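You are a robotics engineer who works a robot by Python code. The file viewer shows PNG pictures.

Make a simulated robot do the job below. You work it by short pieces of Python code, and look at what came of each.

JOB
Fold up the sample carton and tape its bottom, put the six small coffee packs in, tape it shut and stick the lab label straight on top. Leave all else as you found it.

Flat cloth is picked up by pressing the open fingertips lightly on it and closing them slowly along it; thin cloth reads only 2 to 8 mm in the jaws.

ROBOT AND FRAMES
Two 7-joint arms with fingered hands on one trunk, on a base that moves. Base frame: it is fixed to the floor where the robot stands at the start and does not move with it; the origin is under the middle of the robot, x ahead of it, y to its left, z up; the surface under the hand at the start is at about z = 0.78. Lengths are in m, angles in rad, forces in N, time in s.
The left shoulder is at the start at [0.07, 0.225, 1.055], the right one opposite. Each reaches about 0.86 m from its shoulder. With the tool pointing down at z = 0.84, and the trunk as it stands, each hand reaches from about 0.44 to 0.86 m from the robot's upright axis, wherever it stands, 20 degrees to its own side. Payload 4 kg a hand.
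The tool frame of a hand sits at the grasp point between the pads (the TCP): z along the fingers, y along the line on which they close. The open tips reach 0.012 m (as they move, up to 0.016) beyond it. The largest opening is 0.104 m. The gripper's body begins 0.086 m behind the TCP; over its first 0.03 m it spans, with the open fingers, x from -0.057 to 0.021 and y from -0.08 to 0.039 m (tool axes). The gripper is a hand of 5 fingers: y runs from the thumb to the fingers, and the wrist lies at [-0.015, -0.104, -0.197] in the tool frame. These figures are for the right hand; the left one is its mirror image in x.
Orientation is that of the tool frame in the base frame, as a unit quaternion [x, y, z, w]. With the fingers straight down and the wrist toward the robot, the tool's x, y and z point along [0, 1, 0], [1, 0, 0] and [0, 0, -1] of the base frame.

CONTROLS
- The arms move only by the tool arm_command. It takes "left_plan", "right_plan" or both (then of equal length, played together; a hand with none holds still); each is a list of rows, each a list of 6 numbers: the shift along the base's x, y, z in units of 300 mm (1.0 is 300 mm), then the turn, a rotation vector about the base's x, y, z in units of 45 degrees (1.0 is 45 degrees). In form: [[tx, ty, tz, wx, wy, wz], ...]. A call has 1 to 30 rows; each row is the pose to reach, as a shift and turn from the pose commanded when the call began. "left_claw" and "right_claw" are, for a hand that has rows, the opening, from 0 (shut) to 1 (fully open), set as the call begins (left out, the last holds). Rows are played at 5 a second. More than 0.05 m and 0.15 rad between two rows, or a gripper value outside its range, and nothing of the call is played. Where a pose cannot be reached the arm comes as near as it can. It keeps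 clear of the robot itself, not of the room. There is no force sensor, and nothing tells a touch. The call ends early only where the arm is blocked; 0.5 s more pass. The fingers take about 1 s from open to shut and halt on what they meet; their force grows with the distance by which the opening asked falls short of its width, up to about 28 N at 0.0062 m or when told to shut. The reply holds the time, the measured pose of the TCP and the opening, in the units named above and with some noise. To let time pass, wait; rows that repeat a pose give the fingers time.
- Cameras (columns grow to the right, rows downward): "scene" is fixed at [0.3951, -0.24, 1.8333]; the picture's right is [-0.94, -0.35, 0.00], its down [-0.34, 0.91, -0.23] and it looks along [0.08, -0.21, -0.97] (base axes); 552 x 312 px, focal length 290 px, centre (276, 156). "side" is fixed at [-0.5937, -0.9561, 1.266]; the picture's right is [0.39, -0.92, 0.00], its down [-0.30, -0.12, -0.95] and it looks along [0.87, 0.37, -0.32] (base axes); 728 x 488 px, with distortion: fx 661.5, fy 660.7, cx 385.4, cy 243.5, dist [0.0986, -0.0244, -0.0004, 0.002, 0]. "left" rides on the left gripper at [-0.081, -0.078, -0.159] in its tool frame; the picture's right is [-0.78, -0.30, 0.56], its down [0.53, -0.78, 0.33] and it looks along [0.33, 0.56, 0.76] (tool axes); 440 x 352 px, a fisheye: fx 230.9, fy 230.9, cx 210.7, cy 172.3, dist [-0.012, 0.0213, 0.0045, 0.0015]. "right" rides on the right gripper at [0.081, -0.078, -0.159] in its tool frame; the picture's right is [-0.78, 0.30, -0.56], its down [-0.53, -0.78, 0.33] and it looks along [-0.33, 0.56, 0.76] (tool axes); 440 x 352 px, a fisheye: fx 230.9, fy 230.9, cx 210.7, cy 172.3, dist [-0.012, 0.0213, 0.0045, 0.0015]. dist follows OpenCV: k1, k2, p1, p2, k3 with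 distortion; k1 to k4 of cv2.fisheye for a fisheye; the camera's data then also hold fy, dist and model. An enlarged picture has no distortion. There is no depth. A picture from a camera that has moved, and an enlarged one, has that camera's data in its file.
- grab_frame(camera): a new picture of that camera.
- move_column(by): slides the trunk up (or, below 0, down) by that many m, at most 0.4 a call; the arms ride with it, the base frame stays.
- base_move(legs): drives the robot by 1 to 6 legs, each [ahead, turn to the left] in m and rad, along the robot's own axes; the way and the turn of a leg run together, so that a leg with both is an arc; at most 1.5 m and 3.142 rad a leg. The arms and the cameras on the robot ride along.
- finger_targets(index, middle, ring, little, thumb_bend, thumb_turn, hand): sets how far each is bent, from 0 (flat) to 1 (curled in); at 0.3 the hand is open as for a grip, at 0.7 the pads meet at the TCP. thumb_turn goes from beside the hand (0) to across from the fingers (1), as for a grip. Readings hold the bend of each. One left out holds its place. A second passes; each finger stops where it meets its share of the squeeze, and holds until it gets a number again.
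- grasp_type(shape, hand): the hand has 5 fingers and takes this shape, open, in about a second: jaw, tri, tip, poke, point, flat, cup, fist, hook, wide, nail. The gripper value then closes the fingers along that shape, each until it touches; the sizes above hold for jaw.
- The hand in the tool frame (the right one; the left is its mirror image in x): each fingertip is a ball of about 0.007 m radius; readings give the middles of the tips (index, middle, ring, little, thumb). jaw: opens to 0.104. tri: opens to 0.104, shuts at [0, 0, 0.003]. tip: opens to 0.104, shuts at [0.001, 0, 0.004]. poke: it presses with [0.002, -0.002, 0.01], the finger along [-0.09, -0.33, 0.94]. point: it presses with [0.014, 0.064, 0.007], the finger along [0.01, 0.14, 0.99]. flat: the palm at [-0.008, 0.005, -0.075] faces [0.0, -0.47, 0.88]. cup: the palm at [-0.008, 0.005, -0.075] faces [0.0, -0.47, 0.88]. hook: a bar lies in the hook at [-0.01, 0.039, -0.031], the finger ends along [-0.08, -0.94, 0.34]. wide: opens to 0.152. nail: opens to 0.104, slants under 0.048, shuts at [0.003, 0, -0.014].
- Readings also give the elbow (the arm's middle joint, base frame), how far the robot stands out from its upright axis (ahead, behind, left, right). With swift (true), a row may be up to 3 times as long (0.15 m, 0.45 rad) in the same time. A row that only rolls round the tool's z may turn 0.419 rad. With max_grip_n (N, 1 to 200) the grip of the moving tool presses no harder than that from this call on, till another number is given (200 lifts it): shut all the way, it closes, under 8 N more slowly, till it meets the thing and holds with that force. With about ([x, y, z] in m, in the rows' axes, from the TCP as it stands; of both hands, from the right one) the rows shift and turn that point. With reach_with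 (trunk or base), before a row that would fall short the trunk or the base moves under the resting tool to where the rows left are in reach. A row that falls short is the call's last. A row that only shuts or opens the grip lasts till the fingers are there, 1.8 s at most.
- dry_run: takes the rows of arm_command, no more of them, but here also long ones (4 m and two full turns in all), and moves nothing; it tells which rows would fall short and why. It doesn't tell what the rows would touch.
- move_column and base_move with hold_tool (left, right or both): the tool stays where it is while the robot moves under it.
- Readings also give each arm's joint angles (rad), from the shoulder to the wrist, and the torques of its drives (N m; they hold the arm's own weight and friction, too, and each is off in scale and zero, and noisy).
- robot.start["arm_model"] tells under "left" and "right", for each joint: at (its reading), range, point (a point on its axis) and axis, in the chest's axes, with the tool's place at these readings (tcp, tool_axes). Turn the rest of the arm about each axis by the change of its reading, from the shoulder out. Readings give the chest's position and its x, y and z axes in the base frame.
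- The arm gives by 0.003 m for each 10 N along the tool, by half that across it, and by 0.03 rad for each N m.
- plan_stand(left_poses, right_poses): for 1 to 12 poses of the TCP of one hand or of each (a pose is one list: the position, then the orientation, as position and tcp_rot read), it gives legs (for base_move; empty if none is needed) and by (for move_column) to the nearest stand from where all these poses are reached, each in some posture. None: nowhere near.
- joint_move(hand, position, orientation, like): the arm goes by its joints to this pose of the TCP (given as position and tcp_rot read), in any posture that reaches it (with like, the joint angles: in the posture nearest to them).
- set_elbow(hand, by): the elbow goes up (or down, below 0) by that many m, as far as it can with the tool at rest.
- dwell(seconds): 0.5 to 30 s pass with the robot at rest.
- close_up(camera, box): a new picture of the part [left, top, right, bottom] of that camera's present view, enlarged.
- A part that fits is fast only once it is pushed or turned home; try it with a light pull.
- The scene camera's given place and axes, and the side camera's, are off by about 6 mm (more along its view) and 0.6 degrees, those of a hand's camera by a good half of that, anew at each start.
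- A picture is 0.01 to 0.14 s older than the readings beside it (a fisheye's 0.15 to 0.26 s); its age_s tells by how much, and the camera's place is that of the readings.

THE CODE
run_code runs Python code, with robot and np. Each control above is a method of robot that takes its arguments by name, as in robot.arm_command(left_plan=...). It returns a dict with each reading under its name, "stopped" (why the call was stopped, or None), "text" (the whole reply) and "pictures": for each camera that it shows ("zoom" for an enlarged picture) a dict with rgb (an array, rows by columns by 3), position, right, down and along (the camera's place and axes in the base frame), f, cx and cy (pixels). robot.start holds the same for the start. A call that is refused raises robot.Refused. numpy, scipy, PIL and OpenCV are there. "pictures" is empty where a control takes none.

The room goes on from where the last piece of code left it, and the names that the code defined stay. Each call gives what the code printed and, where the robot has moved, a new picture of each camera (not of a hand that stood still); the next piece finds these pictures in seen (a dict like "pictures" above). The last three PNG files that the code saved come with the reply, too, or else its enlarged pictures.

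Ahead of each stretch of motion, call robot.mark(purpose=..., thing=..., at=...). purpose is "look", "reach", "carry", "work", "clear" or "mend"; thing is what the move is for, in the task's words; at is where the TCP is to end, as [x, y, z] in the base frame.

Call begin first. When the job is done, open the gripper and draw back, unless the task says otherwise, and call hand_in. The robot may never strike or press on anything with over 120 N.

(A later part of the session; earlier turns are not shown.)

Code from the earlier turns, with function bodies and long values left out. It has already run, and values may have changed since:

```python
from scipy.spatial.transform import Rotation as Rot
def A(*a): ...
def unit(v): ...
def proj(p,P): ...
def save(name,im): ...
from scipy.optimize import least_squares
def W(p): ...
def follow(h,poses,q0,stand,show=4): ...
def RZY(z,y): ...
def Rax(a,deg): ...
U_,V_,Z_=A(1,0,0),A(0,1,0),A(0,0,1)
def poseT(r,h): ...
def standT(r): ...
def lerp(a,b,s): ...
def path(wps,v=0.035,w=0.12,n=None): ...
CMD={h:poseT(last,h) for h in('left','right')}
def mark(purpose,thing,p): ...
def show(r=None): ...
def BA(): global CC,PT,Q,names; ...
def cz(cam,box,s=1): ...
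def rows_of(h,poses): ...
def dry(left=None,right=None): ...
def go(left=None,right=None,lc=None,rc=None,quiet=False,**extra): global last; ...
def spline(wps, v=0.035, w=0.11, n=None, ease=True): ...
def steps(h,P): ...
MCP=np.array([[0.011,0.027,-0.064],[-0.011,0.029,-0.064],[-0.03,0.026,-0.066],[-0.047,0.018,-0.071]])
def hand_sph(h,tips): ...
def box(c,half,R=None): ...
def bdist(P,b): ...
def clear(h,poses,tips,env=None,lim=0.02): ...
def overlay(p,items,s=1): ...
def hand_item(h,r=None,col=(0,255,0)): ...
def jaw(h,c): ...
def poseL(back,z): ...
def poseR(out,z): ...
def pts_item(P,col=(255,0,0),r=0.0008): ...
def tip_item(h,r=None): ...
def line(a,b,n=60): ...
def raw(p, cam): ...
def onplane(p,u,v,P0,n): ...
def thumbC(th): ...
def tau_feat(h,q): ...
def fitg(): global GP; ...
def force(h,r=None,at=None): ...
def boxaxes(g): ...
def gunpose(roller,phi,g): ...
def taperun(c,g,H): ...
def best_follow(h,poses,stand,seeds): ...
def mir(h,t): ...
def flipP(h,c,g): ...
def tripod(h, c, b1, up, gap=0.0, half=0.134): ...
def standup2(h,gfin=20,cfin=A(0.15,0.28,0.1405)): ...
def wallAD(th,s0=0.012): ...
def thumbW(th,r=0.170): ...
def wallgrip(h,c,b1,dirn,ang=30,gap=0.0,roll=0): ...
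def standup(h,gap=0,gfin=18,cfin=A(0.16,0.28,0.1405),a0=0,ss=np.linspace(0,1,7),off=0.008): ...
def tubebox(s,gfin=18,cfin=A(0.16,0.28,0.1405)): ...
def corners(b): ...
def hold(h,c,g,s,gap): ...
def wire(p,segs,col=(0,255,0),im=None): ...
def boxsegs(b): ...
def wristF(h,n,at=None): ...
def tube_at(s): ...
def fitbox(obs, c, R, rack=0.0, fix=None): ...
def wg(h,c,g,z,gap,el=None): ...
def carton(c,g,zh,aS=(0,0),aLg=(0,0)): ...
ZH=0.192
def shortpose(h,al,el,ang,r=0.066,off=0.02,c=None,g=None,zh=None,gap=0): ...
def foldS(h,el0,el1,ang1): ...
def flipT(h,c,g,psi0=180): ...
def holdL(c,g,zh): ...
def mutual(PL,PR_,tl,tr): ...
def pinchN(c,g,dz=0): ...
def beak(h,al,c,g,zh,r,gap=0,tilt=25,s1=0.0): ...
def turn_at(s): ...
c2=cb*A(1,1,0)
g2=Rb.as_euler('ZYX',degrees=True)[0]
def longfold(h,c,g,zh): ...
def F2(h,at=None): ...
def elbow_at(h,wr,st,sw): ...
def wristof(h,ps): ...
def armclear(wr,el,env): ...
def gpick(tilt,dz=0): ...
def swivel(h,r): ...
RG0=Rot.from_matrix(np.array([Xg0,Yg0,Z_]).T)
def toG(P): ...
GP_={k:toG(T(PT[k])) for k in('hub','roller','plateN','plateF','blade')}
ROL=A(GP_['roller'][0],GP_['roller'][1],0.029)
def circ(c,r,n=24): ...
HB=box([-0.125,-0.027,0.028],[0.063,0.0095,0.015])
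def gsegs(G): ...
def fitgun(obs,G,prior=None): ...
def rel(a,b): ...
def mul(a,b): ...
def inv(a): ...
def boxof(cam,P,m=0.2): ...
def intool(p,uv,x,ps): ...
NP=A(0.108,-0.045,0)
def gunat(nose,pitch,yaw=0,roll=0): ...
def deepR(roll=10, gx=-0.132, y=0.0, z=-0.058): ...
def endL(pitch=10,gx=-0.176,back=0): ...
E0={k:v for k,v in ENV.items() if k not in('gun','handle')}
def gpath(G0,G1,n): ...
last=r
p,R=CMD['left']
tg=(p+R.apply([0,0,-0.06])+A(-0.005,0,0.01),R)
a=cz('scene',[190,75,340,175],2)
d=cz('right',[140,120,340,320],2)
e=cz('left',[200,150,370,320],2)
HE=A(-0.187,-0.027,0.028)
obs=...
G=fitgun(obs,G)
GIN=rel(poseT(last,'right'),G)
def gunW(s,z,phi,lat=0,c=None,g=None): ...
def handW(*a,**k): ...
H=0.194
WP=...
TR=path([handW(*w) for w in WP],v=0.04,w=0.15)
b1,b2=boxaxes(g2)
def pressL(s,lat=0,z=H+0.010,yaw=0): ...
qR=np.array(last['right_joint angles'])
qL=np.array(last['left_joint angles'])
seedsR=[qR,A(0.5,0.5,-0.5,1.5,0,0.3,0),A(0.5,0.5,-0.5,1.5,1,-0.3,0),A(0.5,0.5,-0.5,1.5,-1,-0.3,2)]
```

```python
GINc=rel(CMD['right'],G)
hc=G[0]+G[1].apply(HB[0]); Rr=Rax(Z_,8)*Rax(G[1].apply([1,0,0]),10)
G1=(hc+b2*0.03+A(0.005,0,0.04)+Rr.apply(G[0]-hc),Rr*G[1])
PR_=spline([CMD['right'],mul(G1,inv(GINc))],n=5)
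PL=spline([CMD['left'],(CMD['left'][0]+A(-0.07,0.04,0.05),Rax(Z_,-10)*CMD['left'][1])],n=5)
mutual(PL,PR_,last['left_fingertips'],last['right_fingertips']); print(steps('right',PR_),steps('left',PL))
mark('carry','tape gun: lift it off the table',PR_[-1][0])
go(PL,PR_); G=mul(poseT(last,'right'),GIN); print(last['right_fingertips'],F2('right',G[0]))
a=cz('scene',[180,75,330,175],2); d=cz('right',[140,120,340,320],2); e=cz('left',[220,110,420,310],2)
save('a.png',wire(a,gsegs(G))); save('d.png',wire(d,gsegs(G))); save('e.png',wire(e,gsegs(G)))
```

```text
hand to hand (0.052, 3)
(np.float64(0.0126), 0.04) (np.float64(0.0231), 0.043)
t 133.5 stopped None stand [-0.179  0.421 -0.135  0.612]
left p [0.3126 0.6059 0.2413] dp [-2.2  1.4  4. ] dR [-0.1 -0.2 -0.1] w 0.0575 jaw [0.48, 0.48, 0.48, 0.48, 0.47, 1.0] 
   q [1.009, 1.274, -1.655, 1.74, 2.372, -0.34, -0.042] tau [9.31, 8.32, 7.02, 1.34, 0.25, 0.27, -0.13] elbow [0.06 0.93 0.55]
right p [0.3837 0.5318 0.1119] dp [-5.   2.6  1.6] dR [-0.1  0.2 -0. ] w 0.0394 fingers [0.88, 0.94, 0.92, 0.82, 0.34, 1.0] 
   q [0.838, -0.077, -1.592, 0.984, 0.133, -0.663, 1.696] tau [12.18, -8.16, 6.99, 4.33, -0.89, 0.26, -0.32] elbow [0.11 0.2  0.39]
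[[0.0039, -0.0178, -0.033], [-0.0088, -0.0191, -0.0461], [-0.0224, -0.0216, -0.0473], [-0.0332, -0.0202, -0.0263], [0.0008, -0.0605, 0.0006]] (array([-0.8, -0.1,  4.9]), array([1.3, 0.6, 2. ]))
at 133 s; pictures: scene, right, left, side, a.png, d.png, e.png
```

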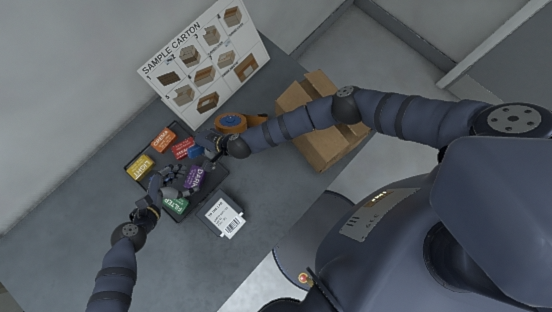

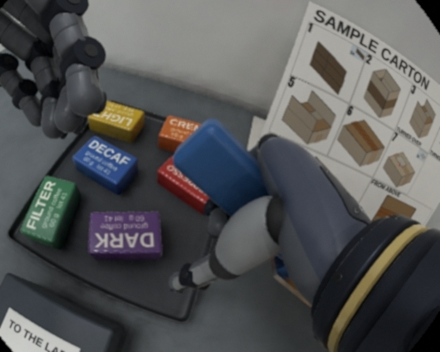

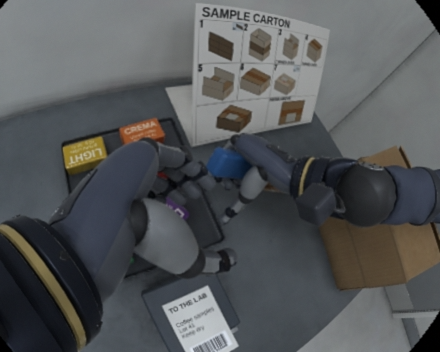

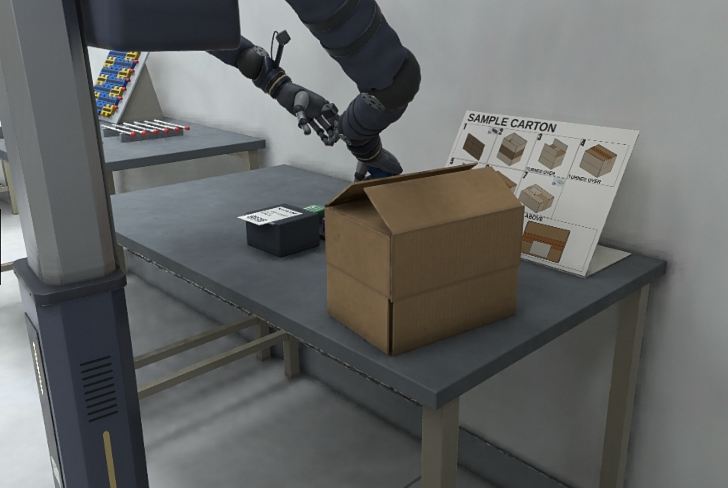

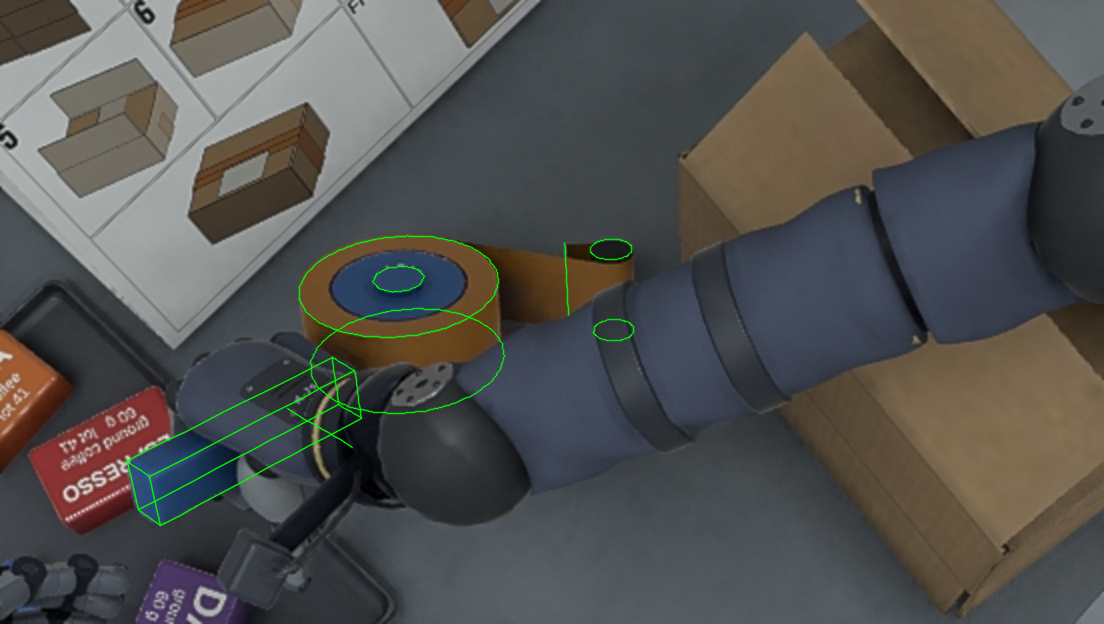

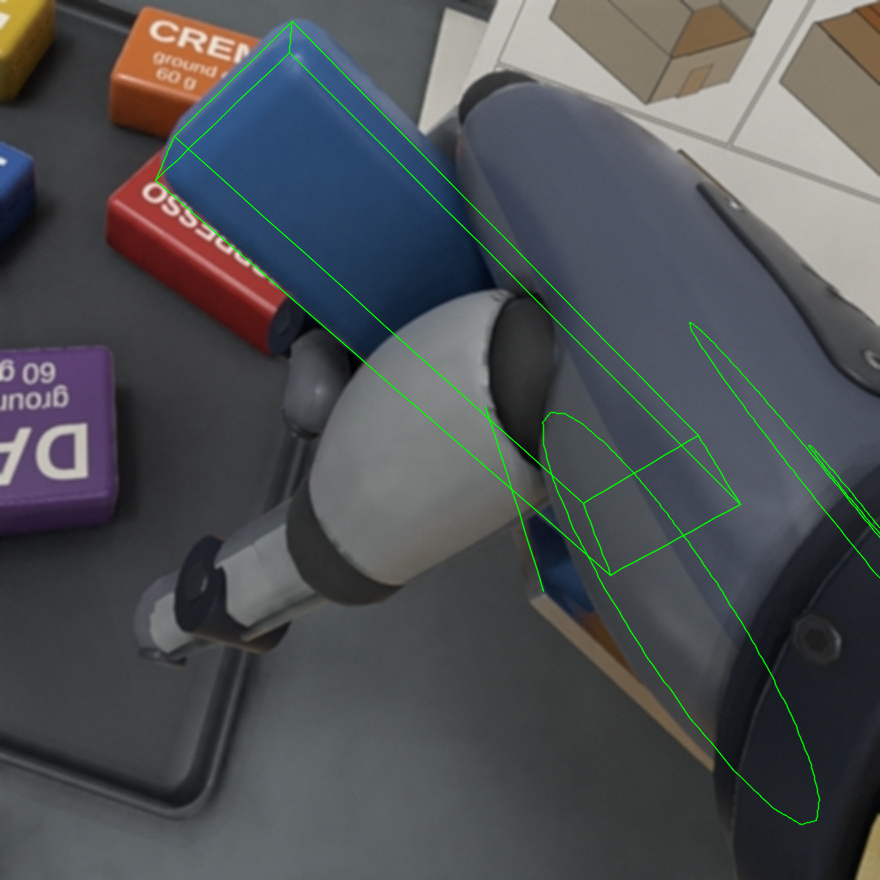

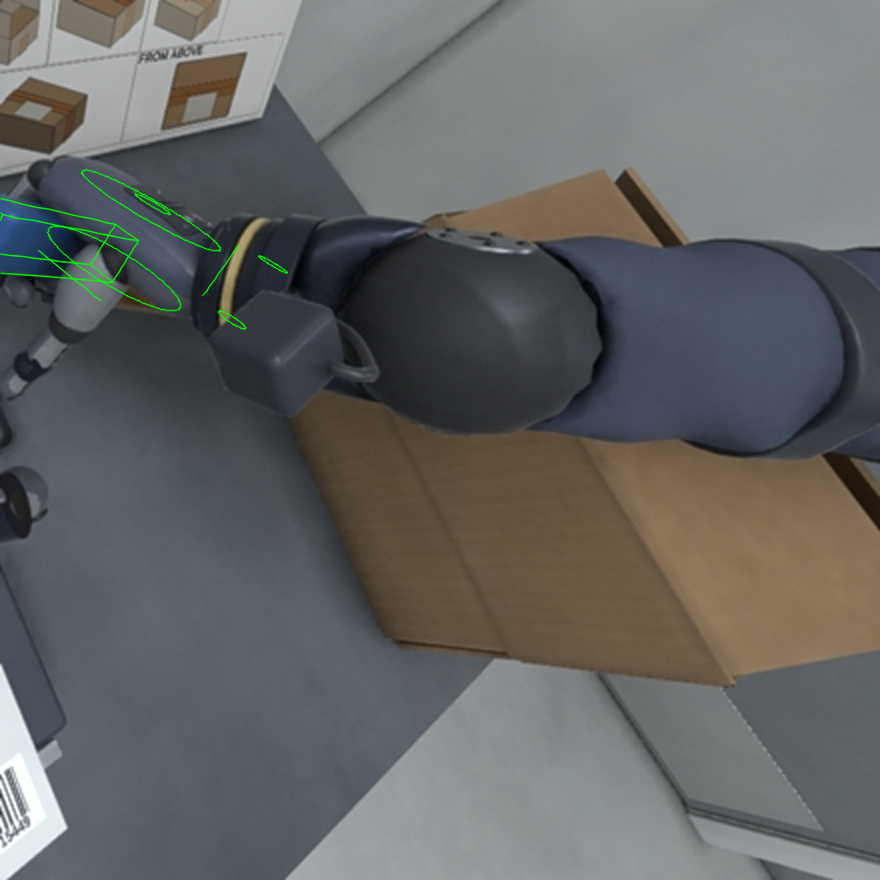

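```python
MCP=MCP+A(0,0.001,-0.013); FLEN=[0.088,0.095,0.089,0.074]
def gunpts(G):
    th=np.linspace(0,2*np.pi,16,endpoint=False); P=[]
    for z in(0.003,0.054):
        P+=[[0.0545*np.cos(t),0.0545*np.sin(t),z] for t in th]+[[ROL[0]+0.012*np.cos(t),ROL[1]+0.012*np.sin(t),z] for t in th]+[[0.094,-0.0336,z]]
    P+=[[-0.074,-0.042,0],[-0.074,0.014,0],[0.02,-0.056,0],[-0.187,-0.027,0.028]]
    return G[0]+G[1].apply(np.array(P))
def gclear(Gs,env,lim=0.03):
    out={}
    for i,g in enumerate(Gs):
        P=gunpts(g)
        for k,b in env.items():
            d_=bdist(P,b).min()
            if d_<lim and (k not in out or d_<out[k][0]): out[k]=(round(float(d_),4),i)
    print('gun clearance',out)
def armarm(PL,PR_,st,tl,sw=(40,70)):
    CL,RL,_=hand_sph('left',tl); best=(9,)
    for i in range(max(len(PL),len(PR_))):
        a_=PL[min(i,len(PL)-1)]; b_=PR_[min(i,len(PR_)-1)]; wr=wristof('right',b_)
        for s in sw:
            P=np.linspace(wr,elbow_at('right',wr,st,s)[0],10); d_=(np.linalg.norm((a_[0]+a_[1].apply(CL))[:,None]-P[None],axis=2)-RL[:,None]-0.047).min()
            if d_<best[0]: best=(round(float(d_),3),i,s)
    print('left hand to right forearm',best)
c2=A(0.1726,0.181,0); b1,b2=boxaxes(g2); CE=carton(c2,g2,ZH,(86,86),(56,56)); st=standT(last)
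G3=gunW(-0.18,H-0.04,100); R2=lerp(G,G3,0.5)[1]; G2=(A(0.385,0.265,0.12)-R2.apply(ROL),R2)
PR_=spline([CMD['right'],mul(G2,inv(GIN)),mul(G3,inv(GIN))],n=15)
tg=pressL(0.04,z=0.285)
PL=[CMD['left']]*2+spline([CMD['left'],(A(0.19,0.50,0.31),lerp(CMD['left'],tg,0.5)[1]),tg],n=18)
print(steps('right',PR_),steps('left',PL)); mutual(PL,PR_,jaw('left',0.5),last['right_fingertips']); armarm(PL,PR_,st,jaw('left',0.5))
gclear([mul(p,GIN) for p in PR_],{**E0,**CE}); clear('right',PR_,last['right_fingertips'],{**E0,**CE}); clear('left',PL,jaw('left',0.5),{**E0,**CE})
print([armclear(wristof('right',p),elbow_at('right',wristof('right',p),st,50)[0],CE) for p in PR_[::3]])
dry(PL,PR_+[PR_[-1]]*5); follow('right',PR_,np.array(last['right_joint angles']),st,show=3); follow('left',PL,np.array(last['left_joint angles']),st,show=4);
```

```text
(np.float64(0.0364), 0.104) (np.float64(0.039), 0.128)
hand to hand (0.037, 19)
left hand to right forearm (0.02, 19, 40)
gun clearance {'wallF': (0.0296, 0)}
right clearance {}
left clearance {}
[(0.069, 'flapF'), (0.081, 'flapF'), (0.087, 'flapF'), (0.094, 'flapN'), (0.106, 'flapN')]
every row is in reach
left fingertips at the last pose, as now bent (base frame): [[0.324, -0.621, 1.064], [0.338, -0.631, 1.063], [0.351, -0.64, 1.066], [0.363, -0.649, 1.079], [0.367, -0.564, 1.065]]
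right fingertips at the last pose, as now bent (base frame): [[0.613, -0.718, 1.164], [0.6, -0.724, 1.153], [0.595, -0.722, 1.139], [0.613, -0.715, 1.126], [0.623, -0.665, 1.157]]
right 0 err 0.0000 [ 0.84 -0.05 -1.52  1.    0.13 -0.64  1.68] mrg 0.35 elbow [0.11 0.19 0.39] wrist [0.28 0.43 0.29]
right 3 err 0.0000 [ 0.85  0.05 -1.32  1.1   0.13 -0.58  1.71] mrg 0.45 elbow [0.11 0.16 0.4 ] wrist [0.31 0.38 0.33]
right 6 err 0.0000 [ 0.77  0.19 -1.07  1.27  0.08 -0.53  1.8 ] mrg 0.59 elbow [0.09 0.11 0.38] wrist [0.32 0.31 0.37]
right 9 err 0.0000 [ 0.62  0.34 -0.83  1.49  0.09 -0.49  1.85] mrg 0.75 elbow [0.04 0.07 0.36] wrist [0.3  0.23 0.39]
right 12 err 0.0000 [ 0.47  0.48 -0.61  1.62  0.21 -0.39  1.87] mrg 0.88 elbow [-0.01  0.03  0.35] wrist [0.27 0.15 0.39]
right 14 err 0.0000 [ 0.38  0.55 -0.5   1.66  0.3  -0.33  1.86] mrg 0.85 elbow [-0.04  0.01  0.35] wrist [0.26 0.1  0.39]
left 0 err 0.0000 [ 0.94  1.26 -1.57  1.73  2.31 -0.36  0.01] mrg 0.55 elbow [0.06 0.93 0.54] wrist [0.27 0.78 0.37]
left 4 err 0.0000 [ 0.78  1.34 -1.34  1.9   2.1  -0.44  0.  ] mrg 0.62 elbow [0.03 0.94 0.55] wrist [0.25 0.76 0.41]
left 8 err 0.0000 [ 0.81  1.32 -1.27  2.16  1.73 -0.55  0.07] mrg 0.36 elbow [0.04 0.94 0.55] wrist [0.21 0.7  0.46]
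left 12 err 0.0000 [ 0.89  0.98 -1.3   2.27  1.28 -0.79  0.21] mrg 0.25 elbow [0.11 0.87 0.49] wrist [0.19 0.57 0.48]
left 16 err 0.0000 [ 1.    0.39 -1.41  2.05  1.05 -1.03  0.2 ] mrg 0.46 elbow [0.2  0.71 0.45] wrist [0.17 0.4  0.49]
left 19 err 0.0000 [ 1.06  0.06 -1.48  1.74  1.05 -1.06  0.03] mrg 0.46 elbow [0.21 0.59 0.45] wrist [0.16 0.29 0.48]
at 133 s; pictures: scene, side
```

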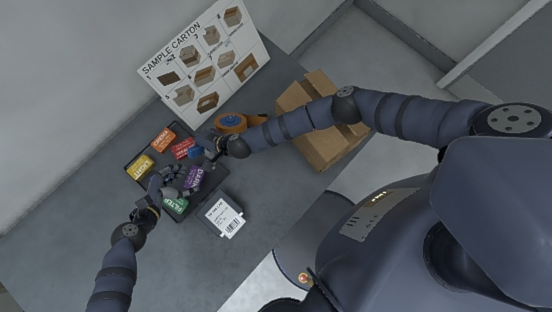

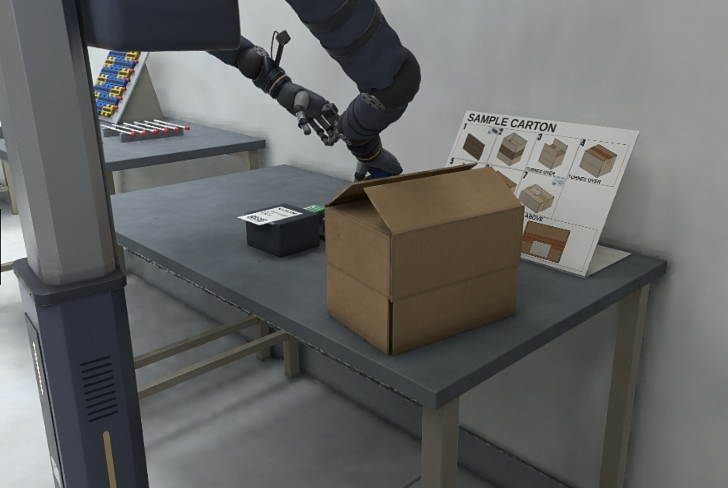

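```python
tg=pressL(0.04,lat=0.025,z=0.28)
PL=[CMD['left']]*2+spline([CMD['left'],(A(0.19,0.50,0.30),lerp(CMD['left'],tg,0.52)[1]),tg],n=17)
print(steps('left',PL)); armarm(PL,PR_,st,jaw('left',0.5))
mark('carry','tape gun: to the far end wall of the carton',PR_[-1][0])
go(PL,PR_); G=mul(poseT(last,'right'),GIN); print(last['right_fingertips'],F2('right',G[0]))
a=cz('scene',[220,50,370,150],2); s_=cz('side',[380,90,560,290],2); e=cz('left',[20,120,220,320],2)
save('a.png',wire(a,gsegs(G))); save('s.png',wire(s_,gsegs(G))); save('e.png',wire(e,gsegs(G)))
```

```text
(np.float64(0.0398), 0.134)
left hand to right forearm (0.044, 18, 40)
t 138.0 stopped None stand [-0.178  0.418 -0.135  0.61 ]
left p [0.133  0.2106 0.2841] dp [-4.1 -1.5  4.1] dR [-0.   0.2 -0.5] w 0.0575 jaw [0.48, 0.48, 0.48, 0.48, 0.47, 1.0] 
   q [1.368, 0.108, -1.782, 1.819, 1.189, -0.764, 0.215] tau [14.01, 1.52, 8.28, 1.82, -0.21, 0.93, 0.02] elbow [0.24 0.61 0.54]
right p [0.4597 0.1858 0.3741] dp [-1.7 -0.9  1.3] dR [-0.2  0.2  0.1] w 0.0474 fingers [0.92, 0.94, 0.93, 0.84, 0.34, 1.0] 
   q [0.487, 0.675, -0.702, 1.679, -0.031, -0.323, 2.354] tau [10.64, 6.59, 10.3, 6.49, -0.45, 0.81, -0.01] elbow [-0.03 -0.03  0.39]
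[[0.0043, -0.0164, -0.0429], [-0.0097, -0.0188, -0.0467], [-0.0225, -0.0216, -0.0476], [-0.0318, -0.0244, -0.0295], [0.0008, -0.0605, 0.0006]] (array([-7.3, -2.5,  6.9]), array([3.1, 1.2, 2.1]))
at 138 s; pictures: scene, right, left, side, a.png, s.png, e.png
```

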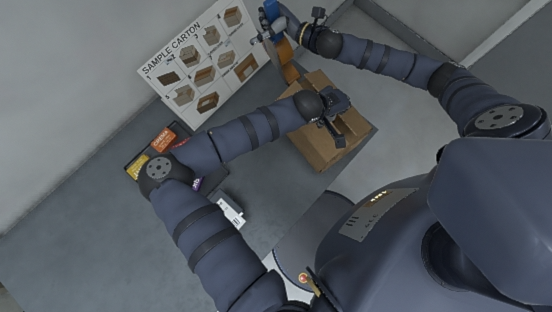

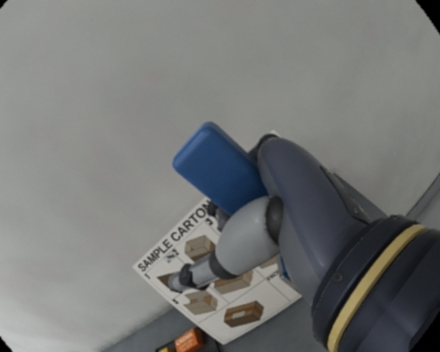

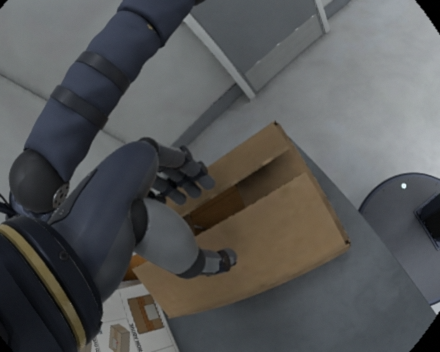

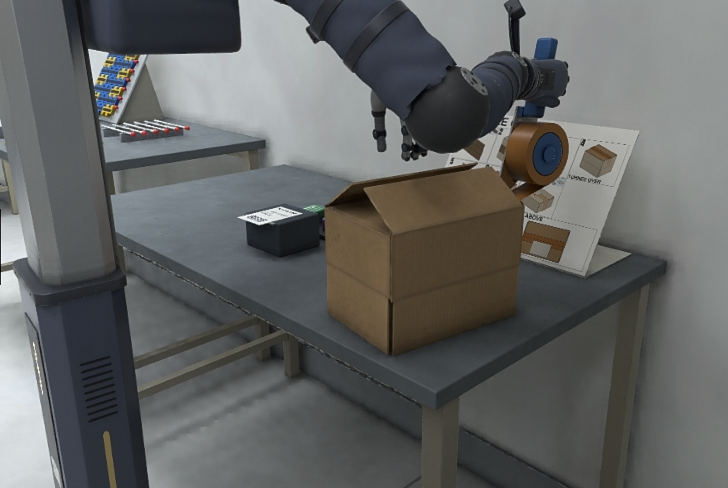

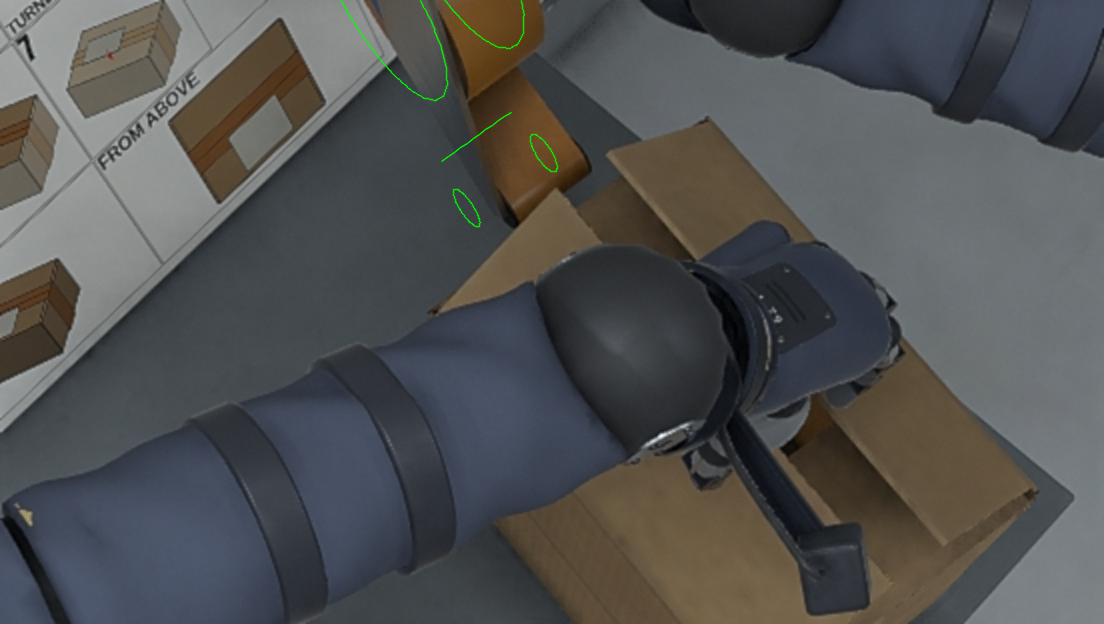

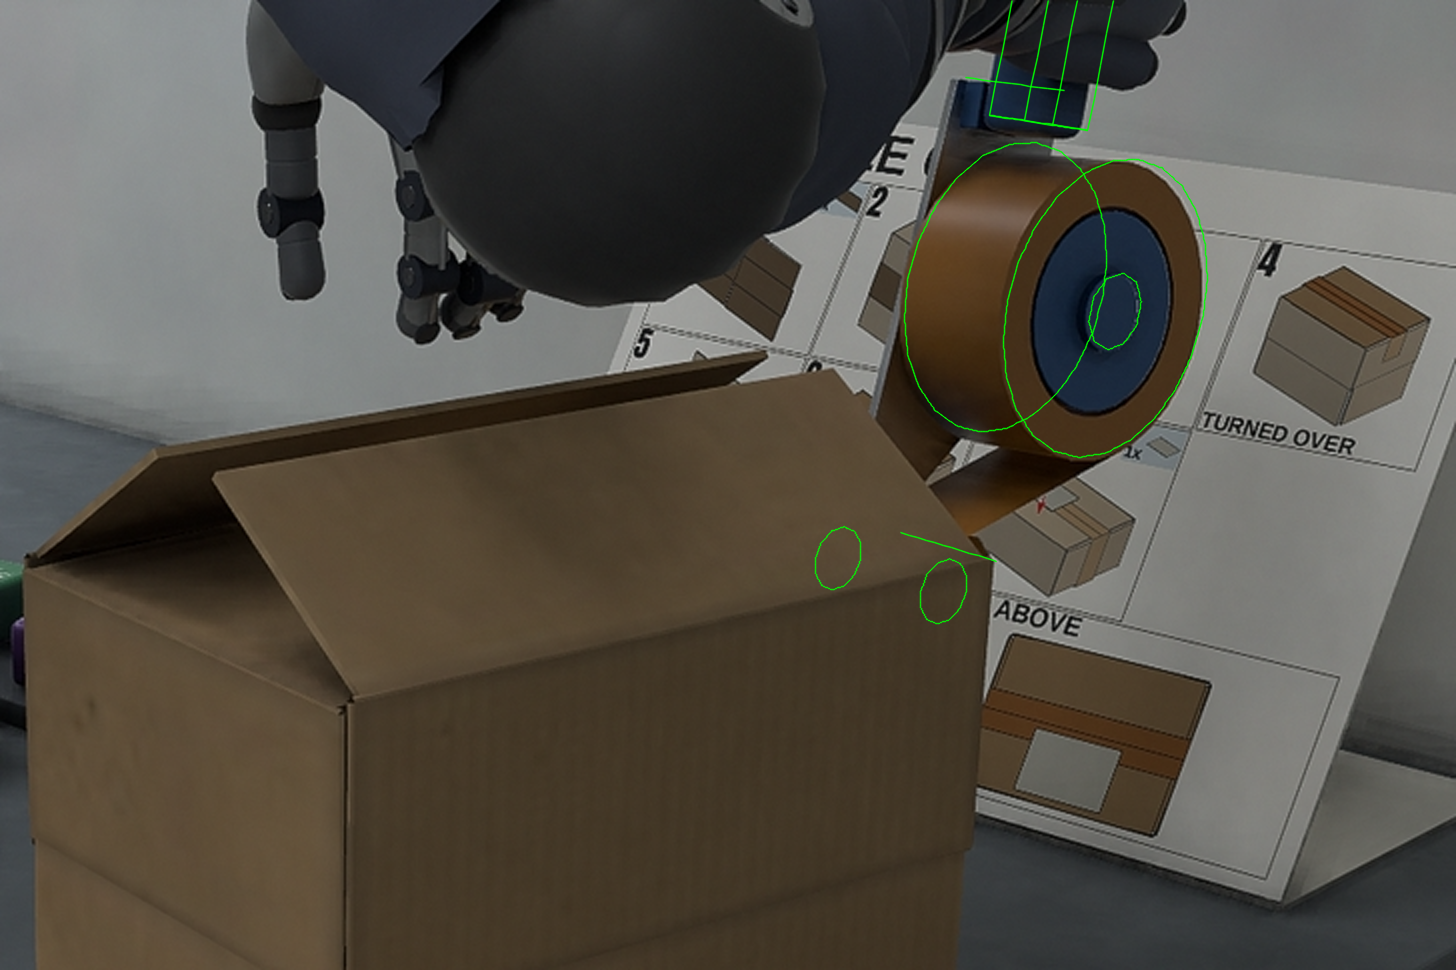

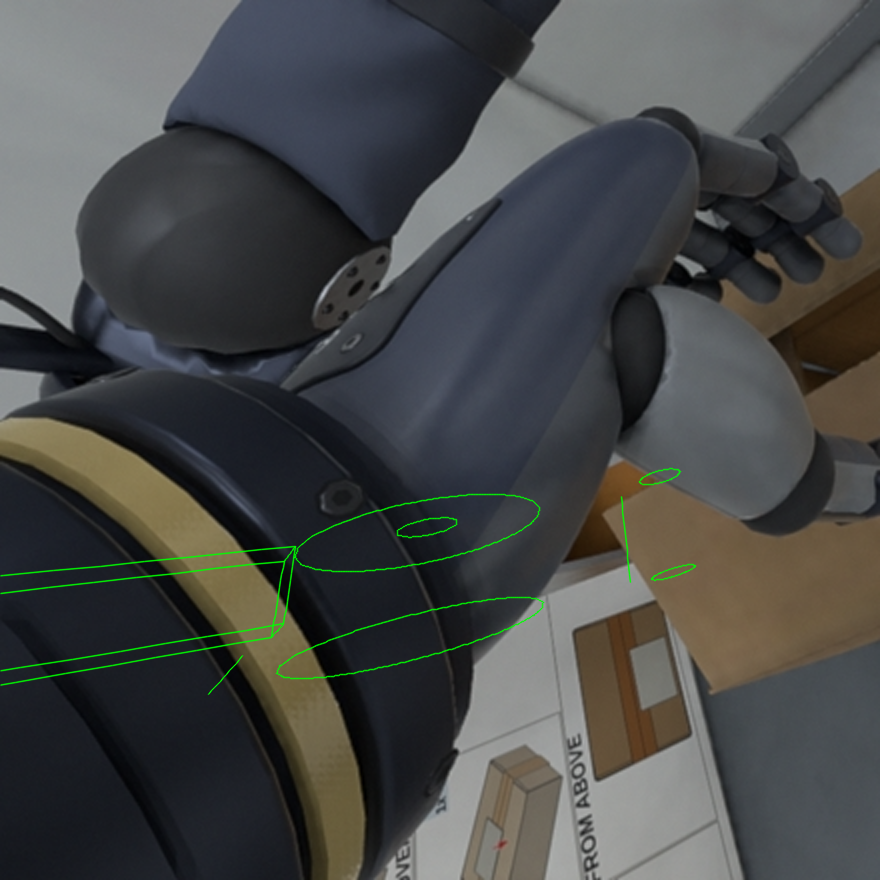

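```python
mark('reach','tape gun: close the thumb on the handle',CMD['right'][0])
r=robot.finger_targets(thumb_bend=0.8,hand='right'); last=r; print(r['right_bend'],r['right_fingertips'])
x0=standT(last); L_,th=-0.11,np.radians(-8)
mark('carry','tape gun: step back so that the whole seam is in reach',CMD['right'][0])
r=robot.base_move(legs=[[L_,float(th)]],hold_tool='both'); last=r; show(); print(r['right_fingertips'])
G=mul(poseT(last,'right'),GIN)
a=cz('scene',[230,0,340,100],2); s_=cz('side',[450,20,600,220],2); d=cz('right',[140,120,340,320],2)
save('a.png',wire(a,gsegs(G))); save('s.png',wire(s_,gsegs(G))); save('d.png',wire(d,gsegs(G)))
```

```text
[0.93, 0.94, 0.92, 0.83, 0.72, 1.0] [[0.0045, -0.0127, -0.0458], [-0.0093, -0.0153, -0.0464], [-0.0227, -0.0204, -0.0479], [-0.0315, -0.0227, -0.03], [0.0031, -0.0064, 0.0018]]
t 142.6 stopped None stand [-0.286  0.441 -0.276  0.61 ]
left p [0.1356 0.2095 0.2828] dp [-1.5 -2.6  2.8] dR [-0.   0.2 -0.3] w 0.0575 jaw [0.48, 0.48, 0.48, 0.48, 0.47, 1.0] 
   q [1.384, 0.253, -1.733, 1.578, 1.484, -0.724, -0.157] tau [16.79, 1.41, 8.08, 1.07, 0.17, 0.8, -0.06] elbow [0.17 0.61 0.55]
right p [0.4605 0.1856 0.3733] dp [-0.8 -1.1  0.5] dR [-0.1  0.3 -0.1] w 0.031 fingers [0.93, 0.94, 0.93, 0.84, 0.72, 1.0] 
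   q [0.979, 0.344, -1.094, 0.965, 0.206, -0.026, 2.281] tau [16.03, -0.25, 8.86, 5.39, -0.03, 0.95, 0.0] elbow [-0.05  0.04  0.44]
[[0.0037, -0.011, -0.0451], [-0.0112, -0.0136, -0.0455], [-0.0231, -0.0205, -0.049], [-0.0315, -0.0227, -0.03], [-0.0042, -0.0001, -0.0023]]
at 143 s; pictures: scene, right, side, a.png, s.png, d.png
```

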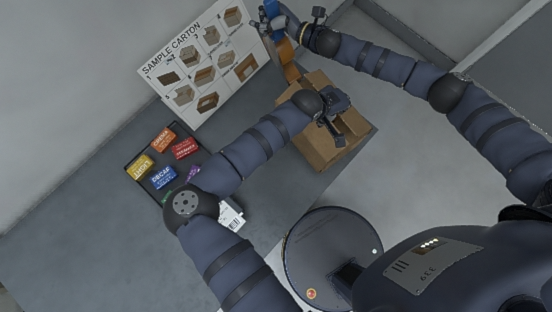

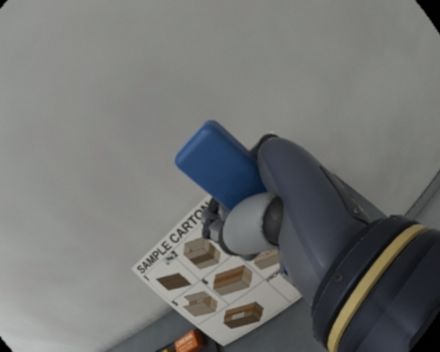

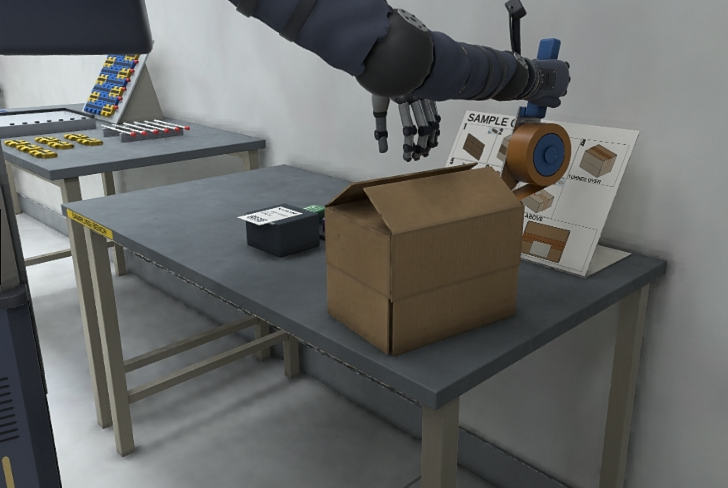

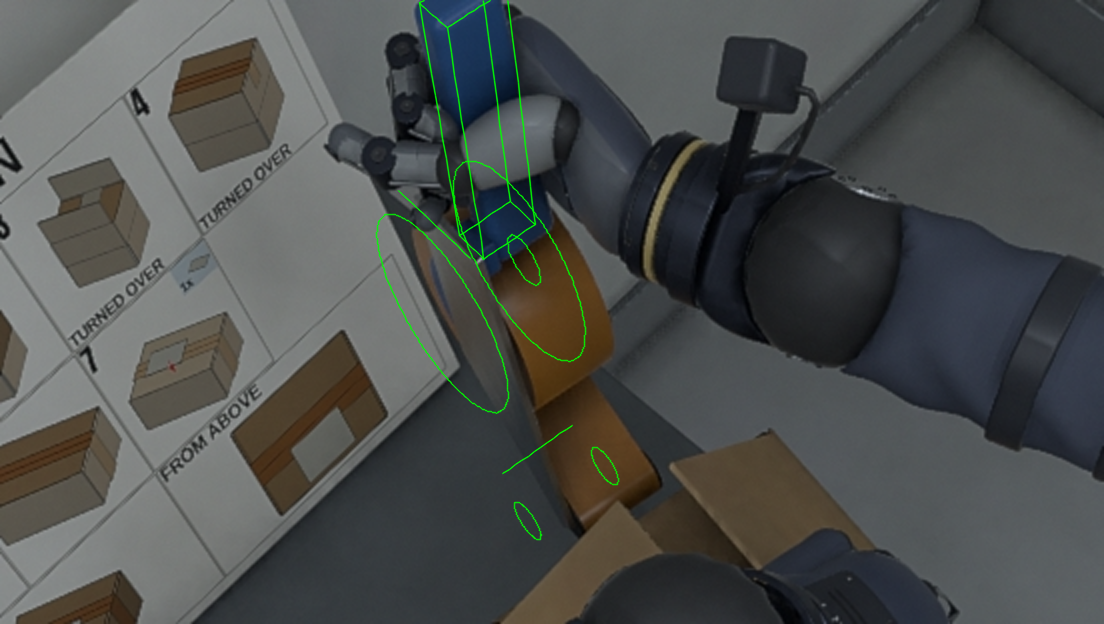

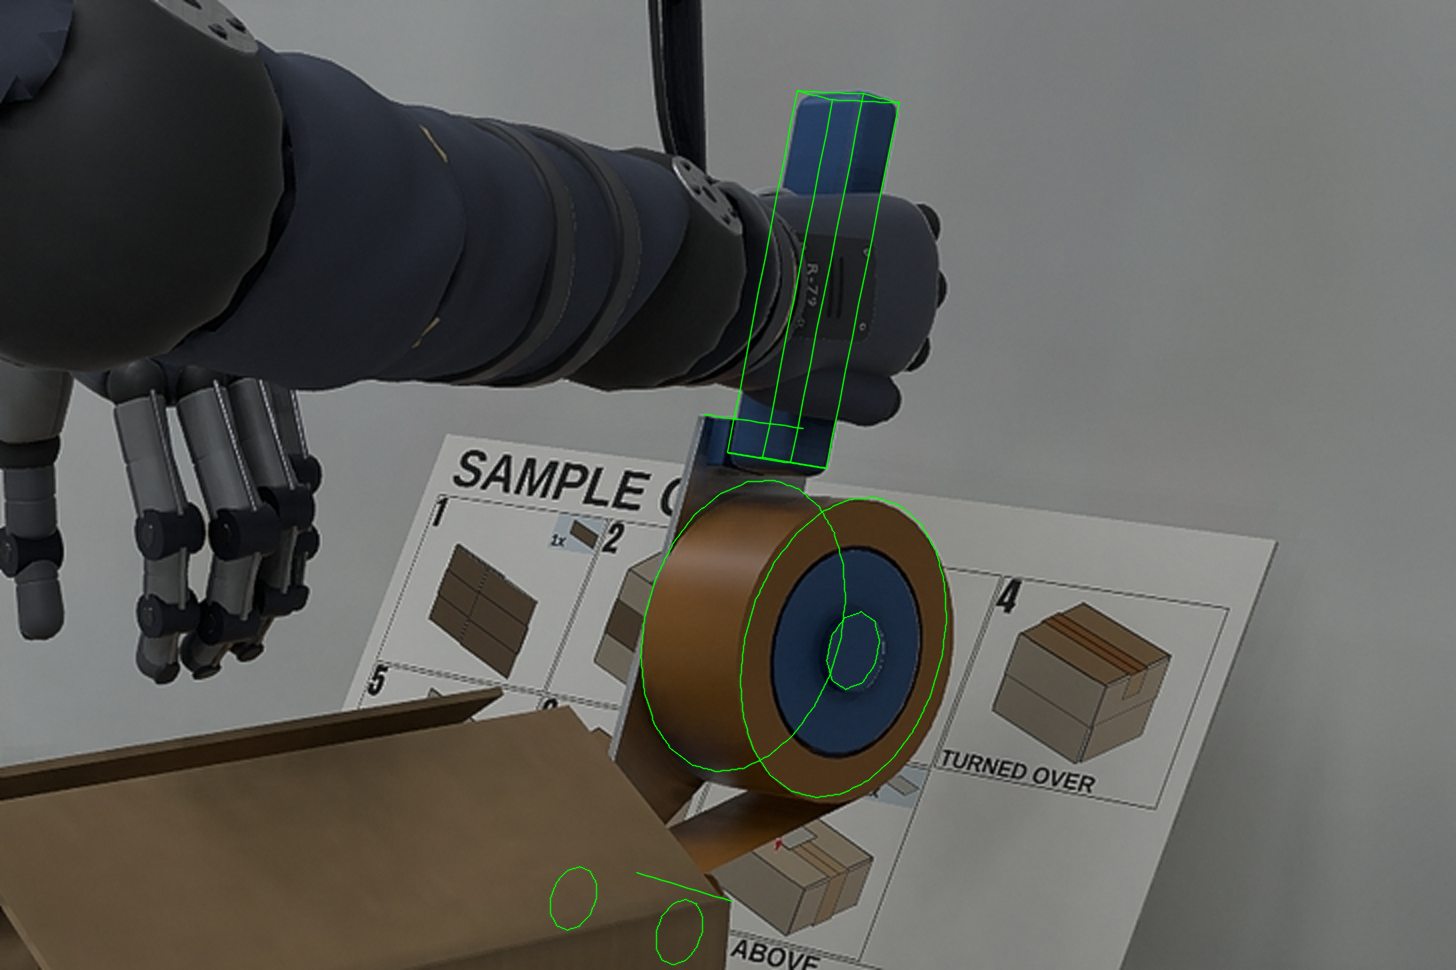

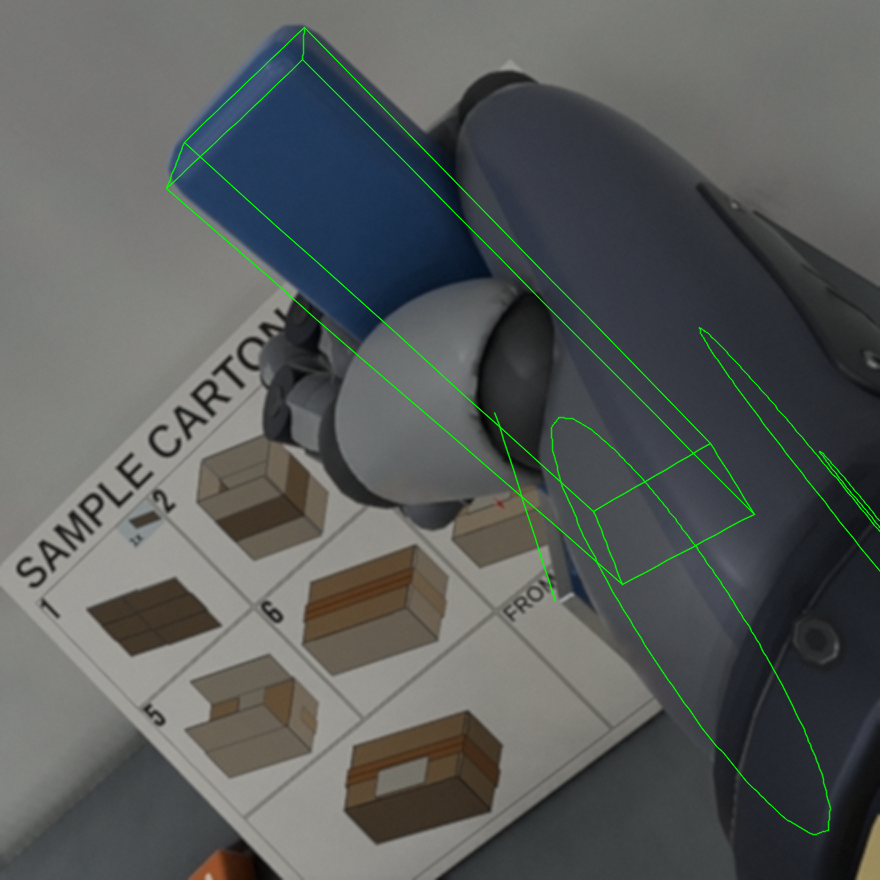

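```python
def ring(c,r,n=90): return np.array([[c[0]+r*np.cos(t),c[1]+r*np.sin(t),c[2]] for t in np.linspace(0,2*np.pi,n)])
def seg_d(uv,P):
    a_,b_=P[:-1],P[1:]; t=np.clip(((uv-a_)*(b_-a_)).sum(1)/np.maximum(((b_-a_)**2).sum(1),1e-9),0,1); D=uv-(a_+(b_-a_)*t[:,None]); i=np.argmin((D**2).sum(1)); tt=unit(b_[i]-a_[i]); return np.linalg.norm(D[i])*np.sign(D[i][0]*tt[1]-D[i][1]*tt[0])
def fitgun2(obs,G):
    def mk(x):
        R=Rot.from_rotvec(x[3:]); piv=G[0]+G[1].apply([-0.125,-0.027,0.028]); return (piv+x[:3]+R.apply(G[0]-piv),R*G[1])
    def res(x):
        g=mk(x); o=[]
        for p,uv,B in obs:
            B=np.atleast_2d(B); Xw=W(g[0]+g[1].apply(B)); k=((Xw.mean(0)-p['position'])@p['along'])/p['f']/0.001; P=proj(p,Xw)
            o+=list((P[0]-uv)*k) if len(B)==1 else [seg_d(np.array(uv,float),P)*k]
        return np.r_[o,x[:3]/0.003,x[3:]/0.2]
    s=least_squares(res,np.zeros(6),loss='soft_l1',x_scale=0.01); print('shift mm',(s.x[:3]*1000).round(1),'rot deg',np.degrees(s.x[3:]).round(1),'res mm',(s.fun[:-6]).round(1)); return mk(s.x)
def gstate(G,c=None,g=None):
    c=c2 if c is None else c; b1,b2=boxaxes(g2 if g is None else g); r_=G[0]+G[1].apply(ROL)-A(c[0],c[1],0); X,Y,Zg=G[1].as_matrix().T
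    print('roller s %.4f lat %.4f z %.4f phi %.1f  axis yaw %.1f tilt %.1f'%(r_@b1,r_@b2,r_[2],np.degrees(np.arctan2(-X[2],-X@b1)),np.degrees(np.arcsin(Zg@b1)),np.degrees(np.arcsin(Zg[2]))))
RT_,RB_,RL_=ring((0,0,0.054),0.0545),ring((0,0,0.004),0.0545),ring((ROL[0],ROL[1],0.0548),0.012)
a2=cz('scene',[270,50,320,90],2); save('a2.png',a2['rgb'])
obs=[(s_,uv,RT_) for uv in[(953,625),(866,497),(742,680),(825,797)]]+[(s_,(701,416),GP_['plateN']),(s_,(857,650),A(0,0,0.061)),(s_,(848,96),HE),(s_,(642,660),RB_),(s_,(715,770),RB_)]
obs+=[(a,(487,270),GP_['plateN']),(a,(612,330),RT_),(a,(414,240),RB_),(a,(661,483),RL_),(a,(640,452),RL_),(d,(572,595),GP_['plateN']),(d,(236,88),HE),(d,(296,62),A(-0.1855,-0.035,0.0415))]
G=fitgun2(obs,G); gstate(G); GIN=rel(poseT(last,'right'),G); print(GIN[0],GIN[1].as_matrix().round(2),'handle',GIN[0]+GIN[1].apply(HB[0]))
save('a.png',wire(a,gsegs(G))); save('s.png',wire(s_,gsegs(G))); save('a2.png',wire(a2,gsegs(G)))
```

```text
shift mm [-3.2 -2.7  2.2] rot deg [-3.   4.4 -3. ] res mm [ 0.7  1.8  2.2  0.9  1.4 -1.9  1.9 -0.2  0.9  0.1  2.   3.1 -0.7 -6.  -1.4 -2.   0.8 -0.3  1.4  2.8  0.1  2.2 -0.5  0.3]
roller s -0.1606 lat -0.0143 z 0.1631 phi 104.2  axis yaw 2.9 tilt 3.8
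[-0.1312 -0.0107 -0.0296] [[-0.99 -0.15 -0.05]
 [-0.15  0.87  0.46]
 [-0.02  0.46 -0.89]] handle [-0.0052 -0.0022 -0.0644]
at 143 s; pictures: a.png, s.png, a2.png
```

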